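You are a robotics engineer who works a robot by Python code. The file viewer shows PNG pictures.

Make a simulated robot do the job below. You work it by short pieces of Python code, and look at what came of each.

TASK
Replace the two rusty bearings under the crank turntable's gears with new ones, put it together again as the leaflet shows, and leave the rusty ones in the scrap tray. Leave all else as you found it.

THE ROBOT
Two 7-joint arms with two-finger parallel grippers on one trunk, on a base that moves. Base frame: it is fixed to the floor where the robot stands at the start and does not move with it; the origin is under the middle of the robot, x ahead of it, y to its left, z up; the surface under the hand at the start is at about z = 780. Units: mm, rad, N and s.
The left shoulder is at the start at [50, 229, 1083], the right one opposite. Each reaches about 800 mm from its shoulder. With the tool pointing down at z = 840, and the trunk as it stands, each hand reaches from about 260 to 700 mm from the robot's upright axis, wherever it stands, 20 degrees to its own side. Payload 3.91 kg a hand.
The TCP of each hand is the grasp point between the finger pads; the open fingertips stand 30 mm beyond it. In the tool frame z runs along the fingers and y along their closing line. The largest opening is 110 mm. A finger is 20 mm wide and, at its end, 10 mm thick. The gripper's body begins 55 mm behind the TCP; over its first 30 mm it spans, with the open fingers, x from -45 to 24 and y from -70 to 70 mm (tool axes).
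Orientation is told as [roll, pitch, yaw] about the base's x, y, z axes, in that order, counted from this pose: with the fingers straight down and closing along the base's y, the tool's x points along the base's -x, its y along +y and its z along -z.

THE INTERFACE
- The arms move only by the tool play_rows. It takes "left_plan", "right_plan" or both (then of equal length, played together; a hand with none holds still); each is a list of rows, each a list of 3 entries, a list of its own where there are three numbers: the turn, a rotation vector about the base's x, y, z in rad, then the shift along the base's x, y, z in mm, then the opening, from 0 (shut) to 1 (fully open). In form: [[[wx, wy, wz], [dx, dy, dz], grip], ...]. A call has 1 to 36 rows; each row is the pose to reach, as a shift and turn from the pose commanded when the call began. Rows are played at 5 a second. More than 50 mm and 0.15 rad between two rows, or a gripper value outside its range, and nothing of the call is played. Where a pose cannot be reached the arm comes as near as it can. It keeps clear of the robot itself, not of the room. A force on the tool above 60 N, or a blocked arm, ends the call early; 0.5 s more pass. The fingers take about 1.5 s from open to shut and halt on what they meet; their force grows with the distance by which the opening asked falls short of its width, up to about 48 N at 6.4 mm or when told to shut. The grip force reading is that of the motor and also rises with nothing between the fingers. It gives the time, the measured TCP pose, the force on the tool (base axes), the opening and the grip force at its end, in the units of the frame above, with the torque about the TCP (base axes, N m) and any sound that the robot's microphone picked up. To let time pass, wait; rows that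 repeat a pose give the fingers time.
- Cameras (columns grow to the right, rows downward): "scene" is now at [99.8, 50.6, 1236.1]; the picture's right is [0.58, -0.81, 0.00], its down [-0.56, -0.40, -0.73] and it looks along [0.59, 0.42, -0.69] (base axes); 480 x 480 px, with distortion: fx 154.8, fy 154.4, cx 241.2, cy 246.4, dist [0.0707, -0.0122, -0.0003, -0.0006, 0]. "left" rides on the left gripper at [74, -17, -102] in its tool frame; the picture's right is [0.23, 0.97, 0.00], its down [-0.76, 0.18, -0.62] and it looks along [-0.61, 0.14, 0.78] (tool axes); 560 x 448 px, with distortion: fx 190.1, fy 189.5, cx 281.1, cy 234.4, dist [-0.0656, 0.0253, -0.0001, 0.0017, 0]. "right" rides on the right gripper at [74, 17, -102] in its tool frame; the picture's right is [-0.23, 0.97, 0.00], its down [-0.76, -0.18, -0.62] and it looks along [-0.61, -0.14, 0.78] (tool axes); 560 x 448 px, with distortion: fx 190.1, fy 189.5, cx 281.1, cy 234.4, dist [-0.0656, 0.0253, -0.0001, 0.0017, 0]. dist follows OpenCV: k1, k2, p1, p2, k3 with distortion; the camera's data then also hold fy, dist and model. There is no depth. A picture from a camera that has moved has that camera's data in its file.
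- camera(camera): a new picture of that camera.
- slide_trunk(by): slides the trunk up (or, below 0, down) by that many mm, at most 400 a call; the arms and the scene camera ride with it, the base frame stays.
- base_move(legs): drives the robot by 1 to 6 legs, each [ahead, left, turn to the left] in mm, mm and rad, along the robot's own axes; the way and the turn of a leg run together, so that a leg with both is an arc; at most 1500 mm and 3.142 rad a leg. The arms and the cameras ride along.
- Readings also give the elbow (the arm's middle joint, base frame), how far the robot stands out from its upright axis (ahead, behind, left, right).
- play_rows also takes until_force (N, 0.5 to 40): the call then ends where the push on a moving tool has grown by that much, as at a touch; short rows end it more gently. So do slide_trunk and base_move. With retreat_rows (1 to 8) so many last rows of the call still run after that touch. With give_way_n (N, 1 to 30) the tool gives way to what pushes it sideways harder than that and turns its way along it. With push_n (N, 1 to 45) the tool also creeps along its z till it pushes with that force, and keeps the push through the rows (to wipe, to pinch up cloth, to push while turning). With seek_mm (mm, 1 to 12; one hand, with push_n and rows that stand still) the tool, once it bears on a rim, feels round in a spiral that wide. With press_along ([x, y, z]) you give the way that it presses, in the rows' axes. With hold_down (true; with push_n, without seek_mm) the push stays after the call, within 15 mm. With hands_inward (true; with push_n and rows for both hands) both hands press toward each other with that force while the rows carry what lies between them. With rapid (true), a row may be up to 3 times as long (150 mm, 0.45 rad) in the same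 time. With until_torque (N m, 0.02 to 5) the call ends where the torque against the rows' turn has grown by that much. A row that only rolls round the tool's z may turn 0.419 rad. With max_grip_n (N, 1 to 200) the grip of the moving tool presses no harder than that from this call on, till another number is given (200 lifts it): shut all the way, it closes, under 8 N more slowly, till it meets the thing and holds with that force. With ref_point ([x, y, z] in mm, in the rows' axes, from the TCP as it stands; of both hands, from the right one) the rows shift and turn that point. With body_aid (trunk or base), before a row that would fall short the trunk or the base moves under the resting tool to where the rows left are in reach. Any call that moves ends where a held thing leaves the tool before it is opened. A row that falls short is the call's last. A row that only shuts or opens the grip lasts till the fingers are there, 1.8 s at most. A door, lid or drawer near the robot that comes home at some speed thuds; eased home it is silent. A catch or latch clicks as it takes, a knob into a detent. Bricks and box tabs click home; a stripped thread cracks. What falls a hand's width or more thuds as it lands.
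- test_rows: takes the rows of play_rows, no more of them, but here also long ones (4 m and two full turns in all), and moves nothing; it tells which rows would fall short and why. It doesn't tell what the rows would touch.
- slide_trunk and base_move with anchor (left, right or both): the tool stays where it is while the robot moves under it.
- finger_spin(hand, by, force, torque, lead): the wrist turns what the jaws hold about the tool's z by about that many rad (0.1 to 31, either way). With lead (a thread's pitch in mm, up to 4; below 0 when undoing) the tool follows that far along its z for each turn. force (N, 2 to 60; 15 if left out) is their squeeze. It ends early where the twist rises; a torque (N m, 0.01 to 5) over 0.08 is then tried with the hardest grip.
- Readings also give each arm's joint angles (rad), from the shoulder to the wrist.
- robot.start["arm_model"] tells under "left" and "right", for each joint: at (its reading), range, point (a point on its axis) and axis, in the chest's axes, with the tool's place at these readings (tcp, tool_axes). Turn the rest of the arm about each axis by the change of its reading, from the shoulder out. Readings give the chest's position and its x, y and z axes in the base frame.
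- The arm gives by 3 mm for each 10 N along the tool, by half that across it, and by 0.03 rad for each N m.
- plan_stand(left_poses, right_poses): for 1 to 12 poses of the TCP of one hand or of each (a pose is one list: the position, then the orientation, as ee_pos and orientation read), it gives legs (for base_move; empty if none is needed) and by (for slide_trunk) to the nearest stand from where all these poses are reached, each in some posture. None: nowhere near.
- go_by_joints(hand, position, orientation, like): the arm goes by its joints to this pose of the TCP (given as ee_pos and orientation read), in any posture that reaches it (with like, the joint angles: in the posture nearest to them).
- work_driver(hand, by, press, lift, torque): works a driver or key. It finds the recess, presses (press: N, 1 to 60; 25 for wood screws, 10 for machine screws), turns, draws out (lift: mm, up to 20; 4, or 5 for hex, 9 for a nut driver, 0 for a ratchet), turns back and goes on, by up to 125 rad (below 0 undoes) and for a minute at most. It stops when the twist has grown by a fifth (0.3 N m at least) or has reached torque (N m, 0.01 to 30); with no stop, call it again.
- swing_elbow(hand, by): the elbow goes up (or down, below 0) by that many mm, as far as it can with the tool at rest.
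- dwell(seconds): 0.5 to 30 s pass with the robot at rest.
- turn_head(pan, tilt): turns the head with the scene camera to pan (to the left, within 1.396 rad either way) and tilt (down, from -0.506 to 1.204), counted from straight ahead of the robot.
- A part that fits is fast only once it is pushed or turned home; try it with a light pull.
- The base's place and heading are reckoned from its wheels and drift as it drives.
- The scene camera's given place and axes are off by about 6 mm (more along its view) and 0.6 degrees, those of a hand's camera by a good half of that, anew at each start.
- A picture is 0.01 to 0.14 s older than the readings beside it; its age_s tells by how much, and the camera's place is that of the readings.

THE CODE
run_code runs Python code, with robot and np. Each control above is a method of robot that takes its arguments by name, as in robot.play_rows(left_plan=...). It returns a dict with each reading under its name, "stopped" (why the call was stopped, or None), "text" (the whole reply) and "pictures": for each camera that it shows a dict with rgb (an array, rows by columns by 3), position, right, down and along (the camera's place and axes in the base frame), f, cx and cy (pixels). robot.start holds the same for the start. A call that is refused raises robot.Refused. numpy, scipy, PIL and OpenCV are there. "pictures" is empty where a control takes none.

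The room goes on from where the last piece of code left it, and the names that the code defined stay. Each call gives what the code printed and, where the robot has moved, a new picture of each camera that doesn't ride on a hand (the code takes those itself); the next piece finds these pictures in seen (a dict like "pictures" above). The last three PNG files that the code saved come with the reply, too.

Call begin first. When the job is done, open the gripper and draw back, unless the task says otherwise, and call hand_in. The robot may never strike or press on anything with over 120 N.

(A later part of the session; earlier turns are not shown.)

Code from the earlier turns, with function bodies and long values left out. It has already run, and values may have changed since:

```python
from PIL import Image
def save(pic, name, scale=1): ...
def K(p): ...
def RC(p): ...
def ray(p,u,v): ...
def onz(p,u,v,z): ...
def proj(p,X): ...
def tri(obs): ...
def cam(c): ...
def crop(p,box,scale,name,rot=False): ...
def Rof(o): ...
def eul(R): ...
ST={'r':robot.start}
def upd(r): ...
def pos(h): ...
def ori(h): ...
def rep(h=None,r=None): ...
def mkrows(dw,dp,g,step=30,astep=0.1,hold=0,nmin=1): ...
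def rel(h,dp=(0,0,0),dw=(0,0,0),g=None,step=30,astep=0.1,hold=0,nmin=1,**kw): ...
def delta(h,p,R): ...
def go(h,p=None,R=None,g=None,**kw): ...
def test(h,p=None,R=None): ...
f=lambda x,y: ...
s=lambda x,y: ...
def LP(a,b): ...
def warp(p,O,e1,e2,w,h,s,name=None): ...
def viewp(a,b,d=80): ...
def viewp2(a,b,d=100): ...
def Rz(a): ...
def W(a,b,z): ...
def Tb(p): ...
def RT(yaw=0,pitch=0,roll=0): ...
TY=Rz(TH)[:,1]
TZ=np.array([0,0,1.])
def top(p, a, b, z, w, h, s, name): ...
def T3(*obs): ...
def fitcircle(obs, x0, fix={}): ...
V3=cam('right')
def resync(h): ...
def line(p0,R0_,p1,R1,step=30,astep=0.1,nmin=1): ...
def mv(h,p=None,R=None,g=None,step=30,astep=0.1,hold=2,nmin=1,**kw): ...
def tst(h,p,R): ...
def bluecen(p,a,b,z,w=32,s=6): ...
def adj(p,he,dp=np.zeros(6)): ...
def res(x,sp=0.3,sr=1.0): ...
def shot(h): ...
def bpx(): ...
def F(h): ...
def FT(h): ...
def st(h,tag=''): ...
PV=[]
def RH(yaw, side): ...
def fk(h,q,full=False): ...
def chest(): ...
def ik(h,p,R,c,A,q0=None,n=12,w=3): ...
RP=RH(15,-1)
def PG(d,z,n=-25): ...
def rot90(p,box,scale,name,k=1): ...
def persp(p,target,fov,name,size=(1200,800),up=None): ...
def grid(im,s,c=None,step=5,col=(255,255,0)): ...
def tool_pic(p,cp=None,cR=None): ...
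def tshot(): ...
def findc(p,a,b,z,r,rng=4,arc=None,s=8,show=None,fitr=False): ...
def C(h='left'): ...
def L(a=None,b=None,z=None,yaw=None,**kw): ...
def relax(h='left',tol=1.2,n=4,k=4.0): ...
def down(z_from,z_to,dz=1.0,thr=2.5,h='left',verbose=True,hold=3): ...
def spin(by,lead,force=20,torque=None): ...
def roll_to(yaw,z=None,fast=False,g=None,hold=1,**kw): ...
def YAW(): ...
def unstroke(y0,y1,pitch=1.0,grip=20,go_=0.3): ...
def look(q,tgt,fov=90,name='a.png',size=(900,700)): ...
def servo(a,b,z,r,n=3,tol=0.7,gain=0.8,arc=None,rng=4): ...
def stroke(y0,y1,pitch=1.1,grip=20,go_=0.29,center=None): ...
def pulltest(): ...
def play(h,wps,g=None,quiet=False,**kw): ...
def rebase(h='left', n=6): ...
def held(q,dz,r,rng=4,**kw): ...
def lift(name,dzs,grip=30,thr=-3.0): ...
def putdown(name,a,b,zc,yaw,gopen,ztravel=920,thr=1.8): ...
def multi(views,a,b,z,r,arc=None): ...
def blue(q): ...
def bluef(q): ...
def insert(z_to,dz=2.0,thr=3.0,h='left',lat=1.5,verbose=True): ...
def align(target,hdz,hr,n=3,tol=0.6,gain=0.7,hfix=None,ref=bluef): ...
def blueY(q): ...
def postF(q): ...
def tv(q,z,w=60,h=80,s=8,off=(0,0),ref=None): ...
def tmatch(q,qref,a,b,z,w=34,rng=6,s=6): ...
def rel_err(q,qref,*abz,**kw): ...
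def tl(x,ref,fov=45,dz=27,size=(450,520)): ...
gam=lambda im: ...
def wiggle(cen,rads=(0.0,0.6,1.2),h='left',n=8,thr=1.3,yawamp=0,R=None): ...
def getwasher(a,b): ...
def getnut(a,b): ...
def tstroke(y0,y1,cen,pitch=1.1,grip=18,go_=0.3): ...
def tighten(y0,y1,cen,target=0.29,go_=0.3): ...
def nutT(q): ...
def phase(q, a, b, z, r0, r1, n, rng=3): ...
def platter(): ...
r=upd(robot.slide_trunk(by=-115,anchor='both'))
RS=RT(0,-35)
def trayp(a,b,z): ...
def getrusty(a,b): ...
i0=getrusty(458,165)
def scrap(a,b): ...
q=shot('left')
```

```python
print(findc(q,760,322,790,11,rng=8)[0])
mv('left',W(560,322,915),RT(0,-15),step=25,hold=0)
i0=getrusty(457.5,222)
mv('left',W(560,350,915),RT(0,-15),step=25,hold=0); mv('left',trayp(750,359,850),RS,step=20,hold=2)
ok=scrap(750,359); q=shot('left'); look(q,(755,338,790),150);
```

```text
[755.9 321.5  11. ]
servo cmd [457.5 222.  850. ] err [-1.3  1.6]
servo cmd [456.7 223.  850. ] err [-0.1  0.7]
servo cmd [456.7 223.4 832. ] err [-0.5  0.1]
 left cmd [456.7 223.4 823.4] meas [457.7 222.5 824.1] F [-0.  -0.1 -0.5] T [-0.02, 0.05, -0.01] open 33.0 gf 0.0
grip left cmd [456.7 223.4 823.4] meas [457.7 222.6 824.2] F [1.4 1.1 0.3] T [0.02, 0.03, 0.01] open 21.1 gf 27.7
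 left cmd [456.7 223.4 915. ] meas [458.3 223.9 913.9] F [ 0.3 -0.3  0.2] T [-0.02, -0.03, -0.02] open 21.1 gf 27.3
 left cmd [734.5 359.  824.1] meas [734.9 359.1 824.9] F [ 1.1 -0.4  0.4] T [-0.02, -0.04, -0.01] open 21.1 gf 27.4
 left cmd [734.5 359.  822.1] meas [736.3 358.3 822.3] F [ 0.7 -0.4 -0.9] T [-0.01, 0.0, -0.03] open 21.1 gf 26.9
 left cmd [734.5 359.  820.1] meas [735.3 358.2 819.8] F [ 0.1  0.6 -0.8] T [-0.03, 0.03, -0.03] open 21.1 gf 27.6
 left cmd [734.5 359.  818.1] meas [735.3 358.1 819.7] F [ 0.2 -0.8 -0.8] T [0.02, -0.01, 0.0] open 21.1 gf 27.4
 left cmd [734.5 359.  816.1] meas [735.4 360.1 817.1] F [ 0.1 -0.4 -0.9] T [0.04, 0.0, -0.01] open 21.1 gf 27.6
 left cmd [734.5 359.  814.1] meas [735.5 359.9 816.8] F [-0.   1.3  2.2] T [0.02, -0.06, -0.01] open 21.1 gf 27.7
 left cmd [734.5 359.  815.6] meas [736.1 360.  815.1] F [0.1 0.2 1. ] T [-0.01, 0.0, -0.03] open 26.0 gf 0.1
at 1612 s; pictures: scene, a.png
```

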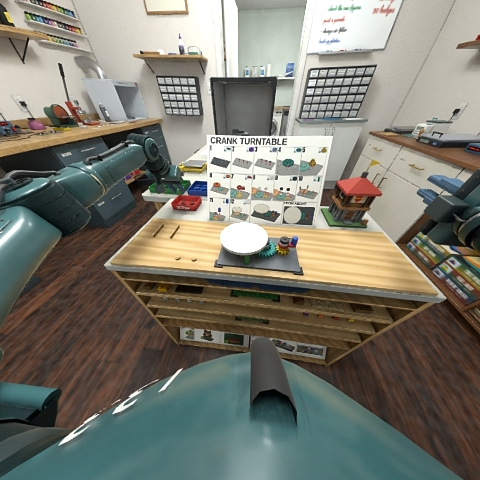

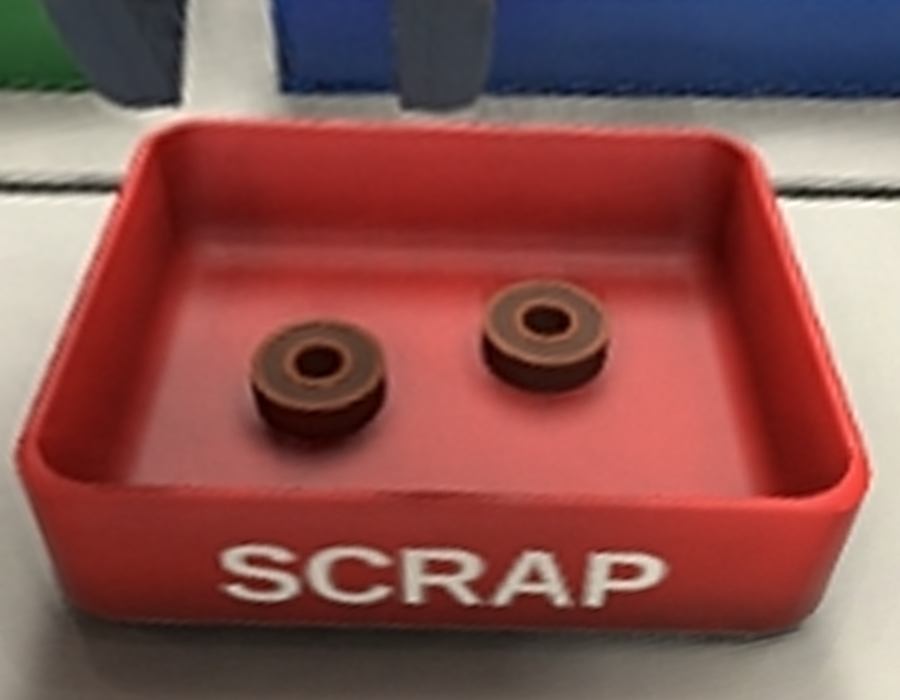

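```python
mv('left',W(560,340,930),RT(0,-15),step=25,hold=0); mv('left',W(490,300,950),RT(0),g=1.0,hold=1)
r=upd(robot.slide_trunk(by=95,anchor='both')); print(r['stopped'],r['chest position']); resync('right'); rebase('left')
FV=[]
for a,b,z,yaw,pit in [(500,60,950,0,0),(430,120,920,0,-35),(480,-40,950,0,-10)]:
    mv('left',W(C()[0],C()[1],950),hold=0); mv('left',W(a,b,z),RT(yaw,pit),hold=3); FV.append(shot('left'))
Image.fromarray(np.hstack([look(FV[1],(470,-60,835),130,None,(700,600)),look(PV[1],(470,-60,835),130,None,(700,600))])).save('a.png')
Image.fromarray(np.hstack([look(FV[2],(470,0,825),300,None,(750,600)),look(PV[2],(470,0,825),300,None,(750,600))])).save('b.png')
```

```text
None [-0.3, 164.6, 1080.8]
rebase [-0.4  0.1  0.4 -1.1 -0.6  1.5] [0.7 1.2 0.6 1.1 0.8 1.6]
at 1629 s; pictures: scene, a.png, b.png
```

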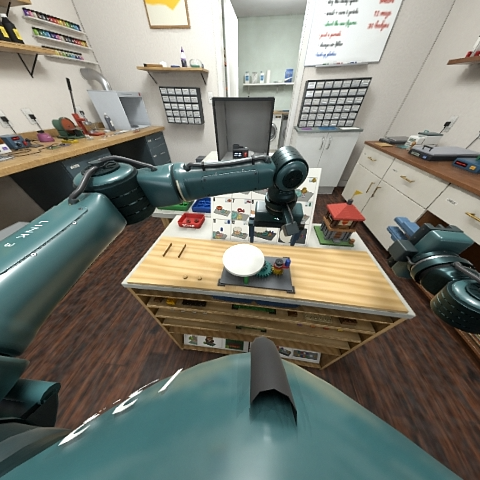

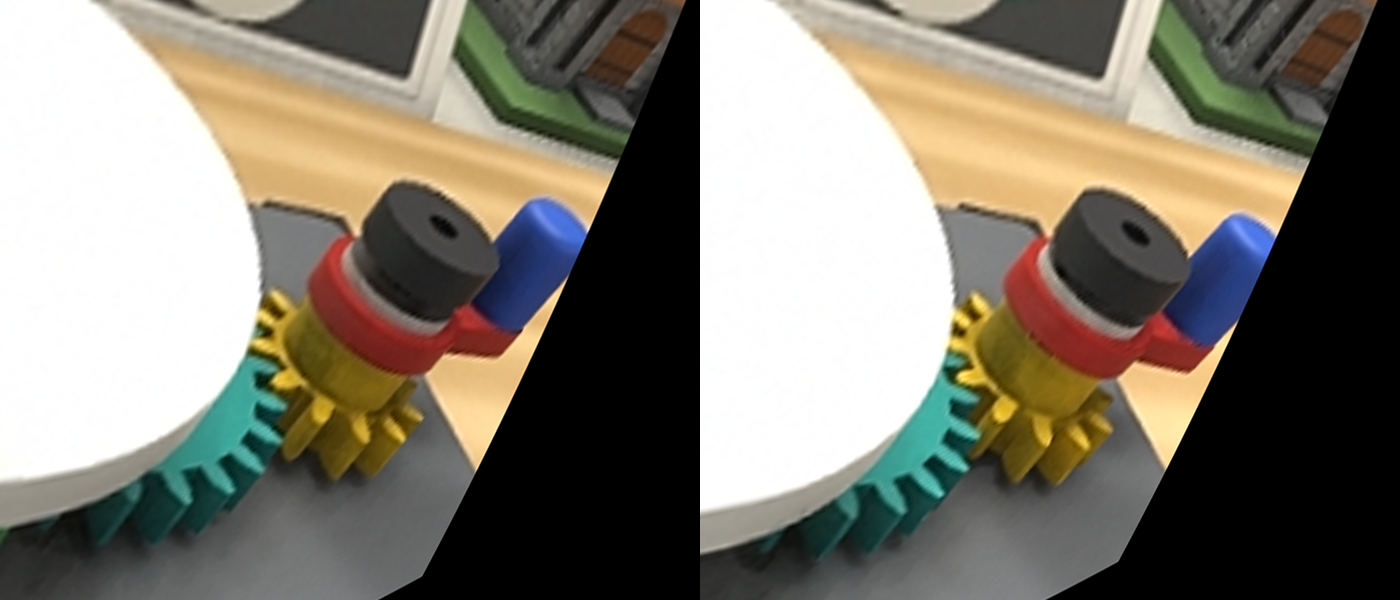

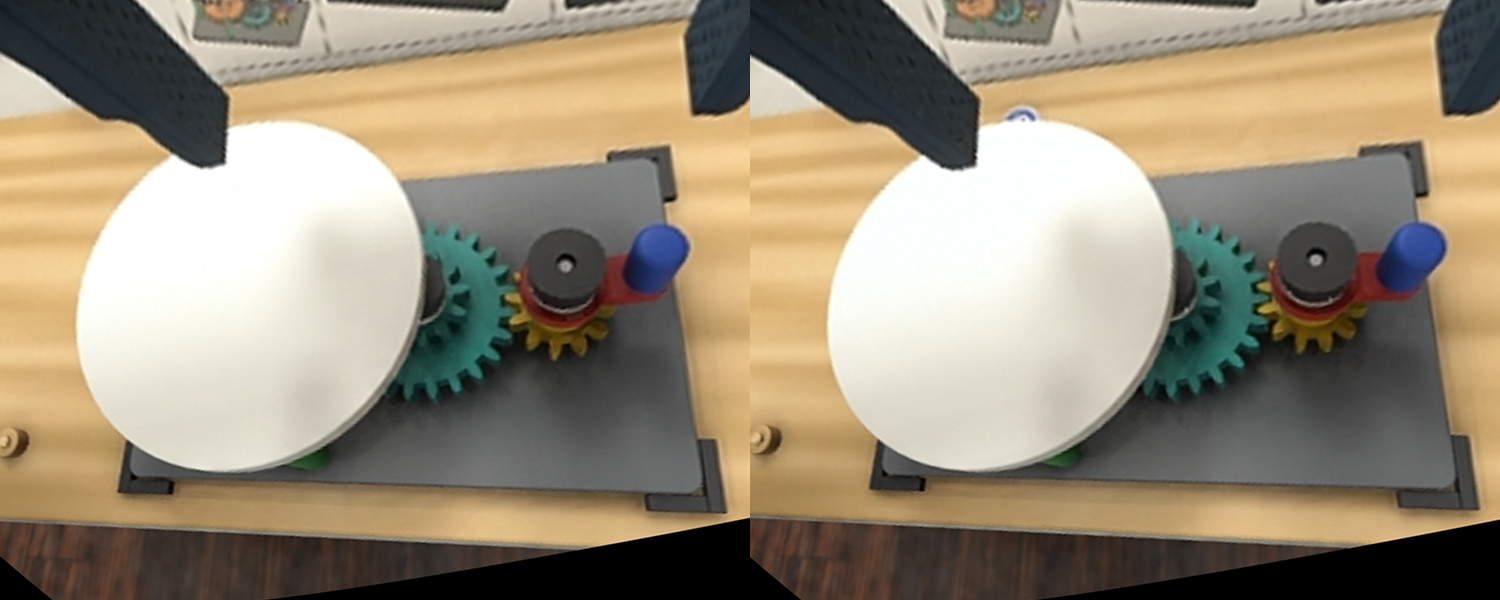

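```python
mv('left',W(470,120,970),RT(0),hold=0); mv('left',W(400,400,1010),RT(0),hold=1)
ok=tst('right',W(430,-110,960),RP)
if ok:
    mv('right',W(430,-110,960),RP,step=25,astep=0.06,hold=0)
    if tst('right',W(355,-70,945),RP) and tst('right',W(355,-70,856),RP):
        mv('right',W(355,-70,945),step=20,hold=0); mv('right',W(355,-70,856),step=15,hold=3); st('right')
        g3=shot('right'); Image.fromarray(np.vstack([warp(g3,W(471,20,870),-TY,-TZ,145,78,7,None),warp(V3,W(471,20,870),-TY,-TZ,145,78,7,None)])).save('a.png')
        mv('right',W(355,-70,950),step=15,hold=0); mv('right',W(430,-110,970),hold=0)
```

```text
every row is in reach
right hand would fall short: row 1, 2 (row 1: joint 4 at its end (1 is at the shoulder); short by 9.0 mm and 0.0 rad; the last pose is in reach with the trunk moved by 50.0 mm; with body_aid the robot looks for a place from which the rows are in reach)
at 1636 s; pictures: scene
```

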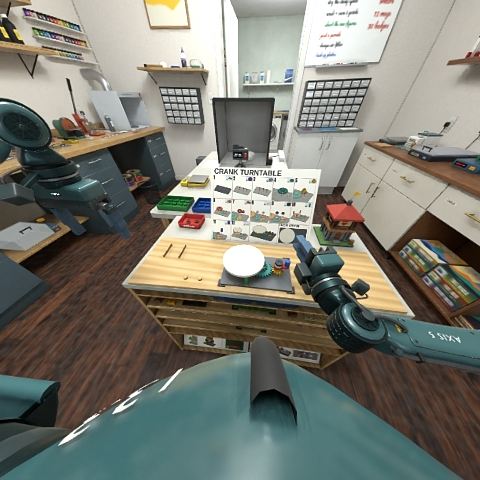

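```python
if tst('right',W(400,-30,940),RP):
    mv('right',W(400,-30,940),step=20,hold=0)
    if tst('right',W(365,-35,925),RP) and tst('right',W(365,-35,856),RP):
        mv('right',W(365,-35,925),step=20,hold=0); mv('right',W(365,-35,856),step=15,hold=3); st('right')
        g3=shot('right'); Image.fromarray(np.vstack([warp(g3,W(471,20,870),-TY,-TZ,145,78,7,None),warp(V3,W(471,20,870),-TY,-TZ,145,78,7,None)])).save('a.png')
        mv('right',W(365,-35,925),step=15,hold=0); mv('right',W(400,-30,940),hold=0); mv('right',W(430,-110,965),hold=0)
```

```text
every row is in reach
every row is in reach
every row is in reach
 right cmd [365. -35. 856.] meas [362.7 -35.4 857.7] F [-0.8 -0.3  0.2] T [-0.01, 0.01, 0.02] open 16.3 gf 0.1
at 1643 s; pictures: scene, a.png
```

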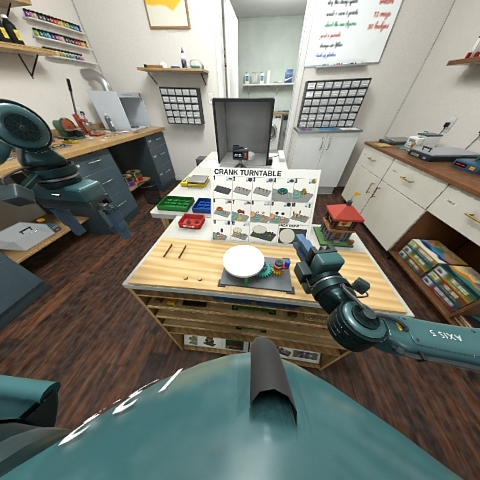

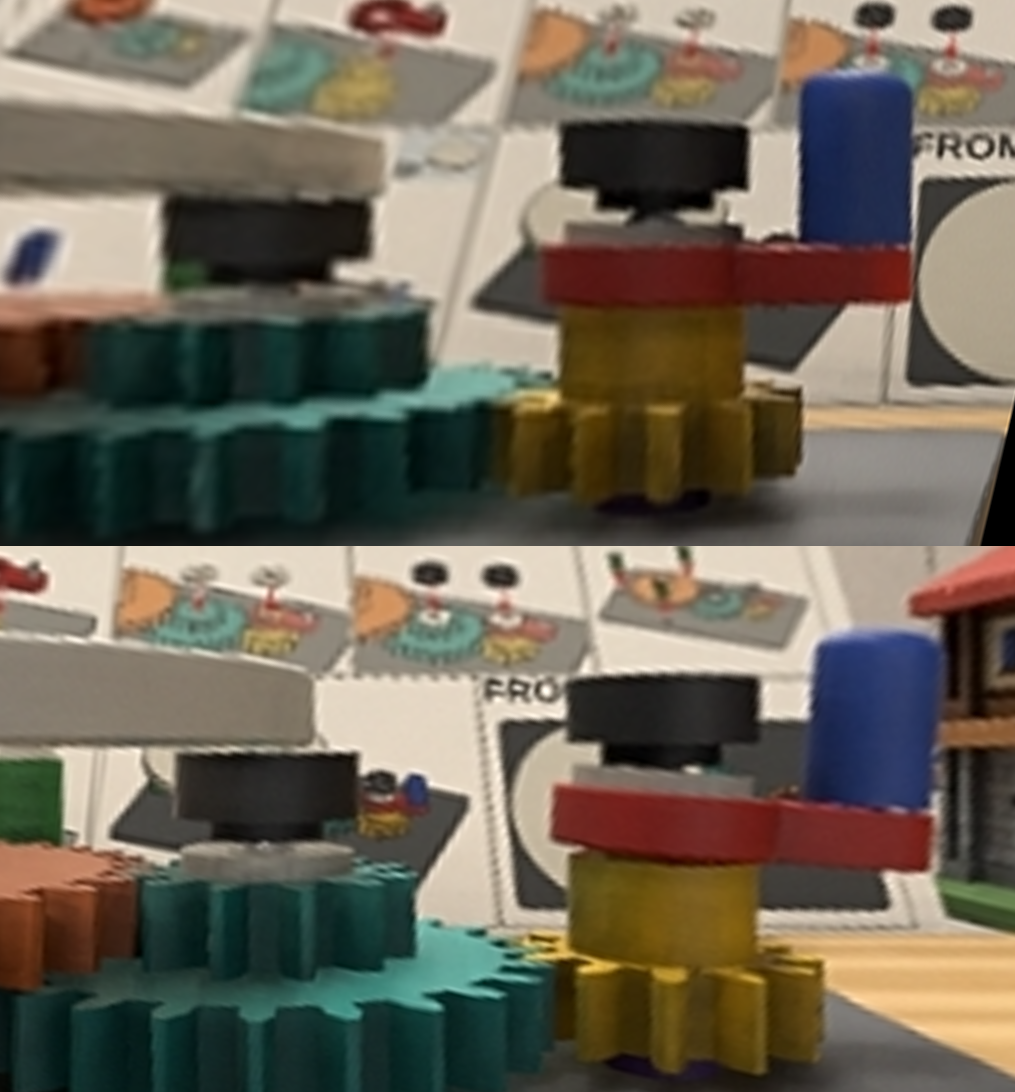

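```python
mv('right',W(440,-330,1000),RH(-5,-1),step=25,astep=0.06,g=1.0,hold=6); st('right'); st('left')
S9=cam('scene'); crop(S9,(110,140,430,330),4,'a.png')
```

```text
TXT: ['right hand out of reach, approached as far as the arm can: row 3 (row 3: joint 4 at its end (1 is at the shoulder); short by 27.0 mm and 0.035 rad)']
Traceback (most recent call last):
  File "code134", line 2, in <module>
    mv('right',W(440,-330,1000),RH(-5,-1),step=25,astep=0.06,g=1.0,hold=6); st('right'); st('left')
    ~~^^^^^^^^^^^^^^^^^^^^^^^^^^^^^^^^^^^^^^^^^^^^^^^^^^^^^^^^^^^^^^^^^^^^
  File "code18", line 33, in mv
    r=play(h,w[:36],g,**kw); w=w[36:]
  File "code56", line 7, in play
    resync(h); raise RuntimeError('short reach')
               ^^^^^^^^^^^^^^^^^^^^^^^^^^^^^^^^^
RuntimeError: short reach
at 1644 s; pictures: scene
```

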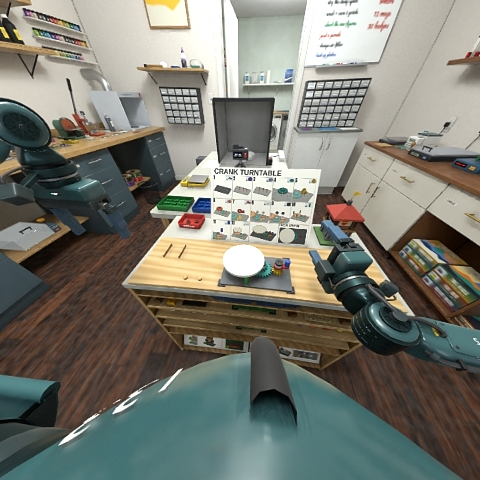

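```python
st('right')
for p_,R_ in [(W(490,-200,985),RH(5,-1)),(W(490,-380,1000),RH(-10,-1)),(W(400,-500,1000),RH(-25,-1))]:
    if tst('right',p_,R_): mv('right',p_,R_,step=25,astep=0.06,g=1.0,hold=2)
    else: break
mv('right',g=1.0,hold=5); st('right'); st('left')
S9=cam('scene'); crop(S9,(110,140,430,330),4,'a.png')
```

```text
right cmd [ 431.8 -159.1  972.1] meas [ 431.8 -159.1  972.1] F [-0.2 -1.   1. ] T [-0.03, -0.03, 0.01] open 90.2 gf 2.8
every row is in reach
every row is in reach
every row is in reach
 right cmd [ 400. -500. 1000.] meas [ 401.3 -499.9 1000. ] F [-0.8  0.2  1. ] T [-0.04, -0.0, 0.01] open 110.0 gf 0.0
 left cmd [ 400.  400. 1010.] meas [ 399.4  400.2 1009.1] F [ 0.8 -0.9  0. ] T [-0.01, 0.02, -0.03] open 110.0 gf 0.1
at 1650 s; pictures: scene, a.png
```

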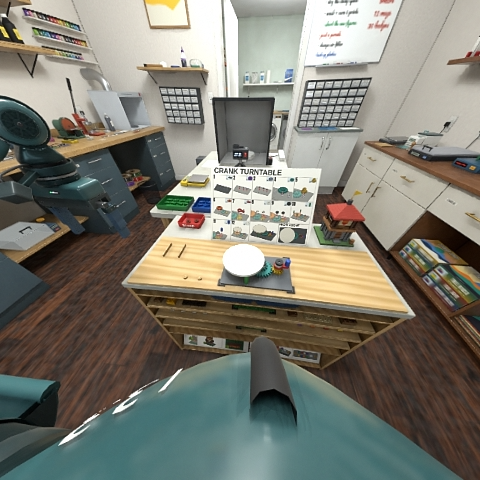

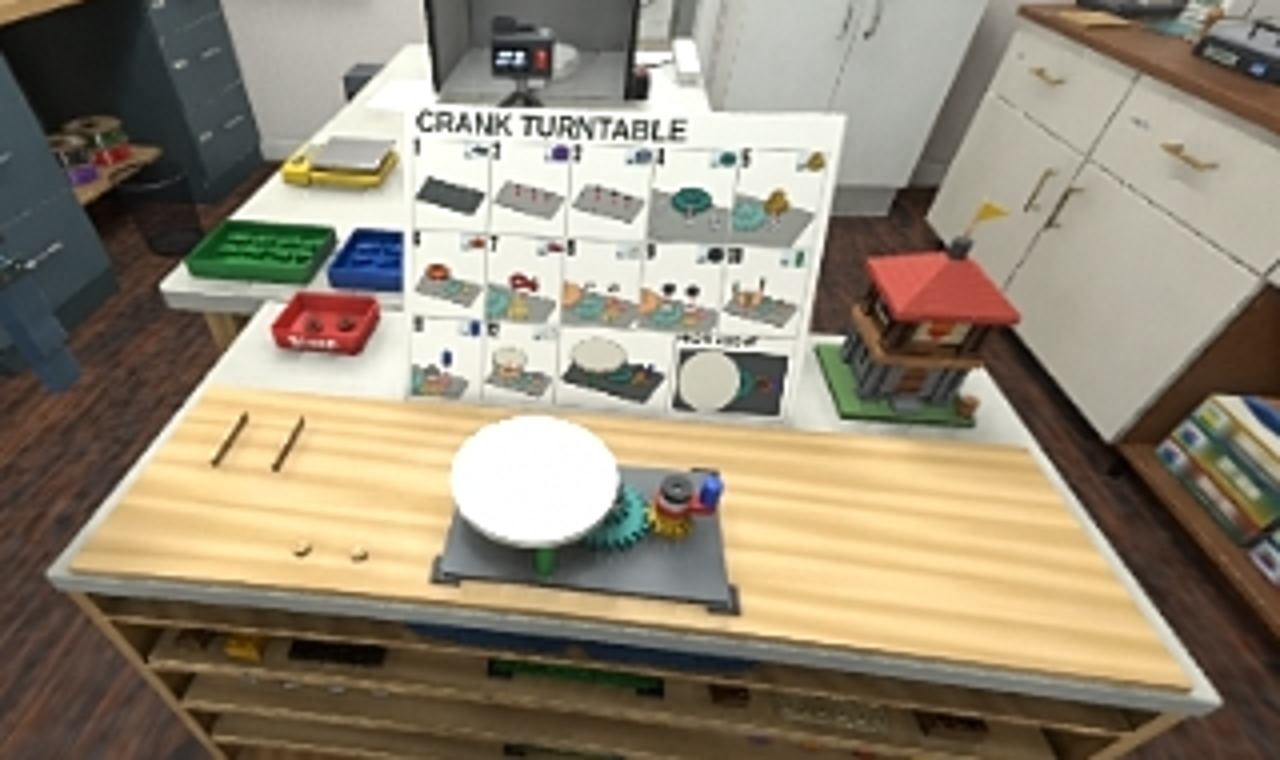

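Request:
hand_in()

```text
Handed in.
```

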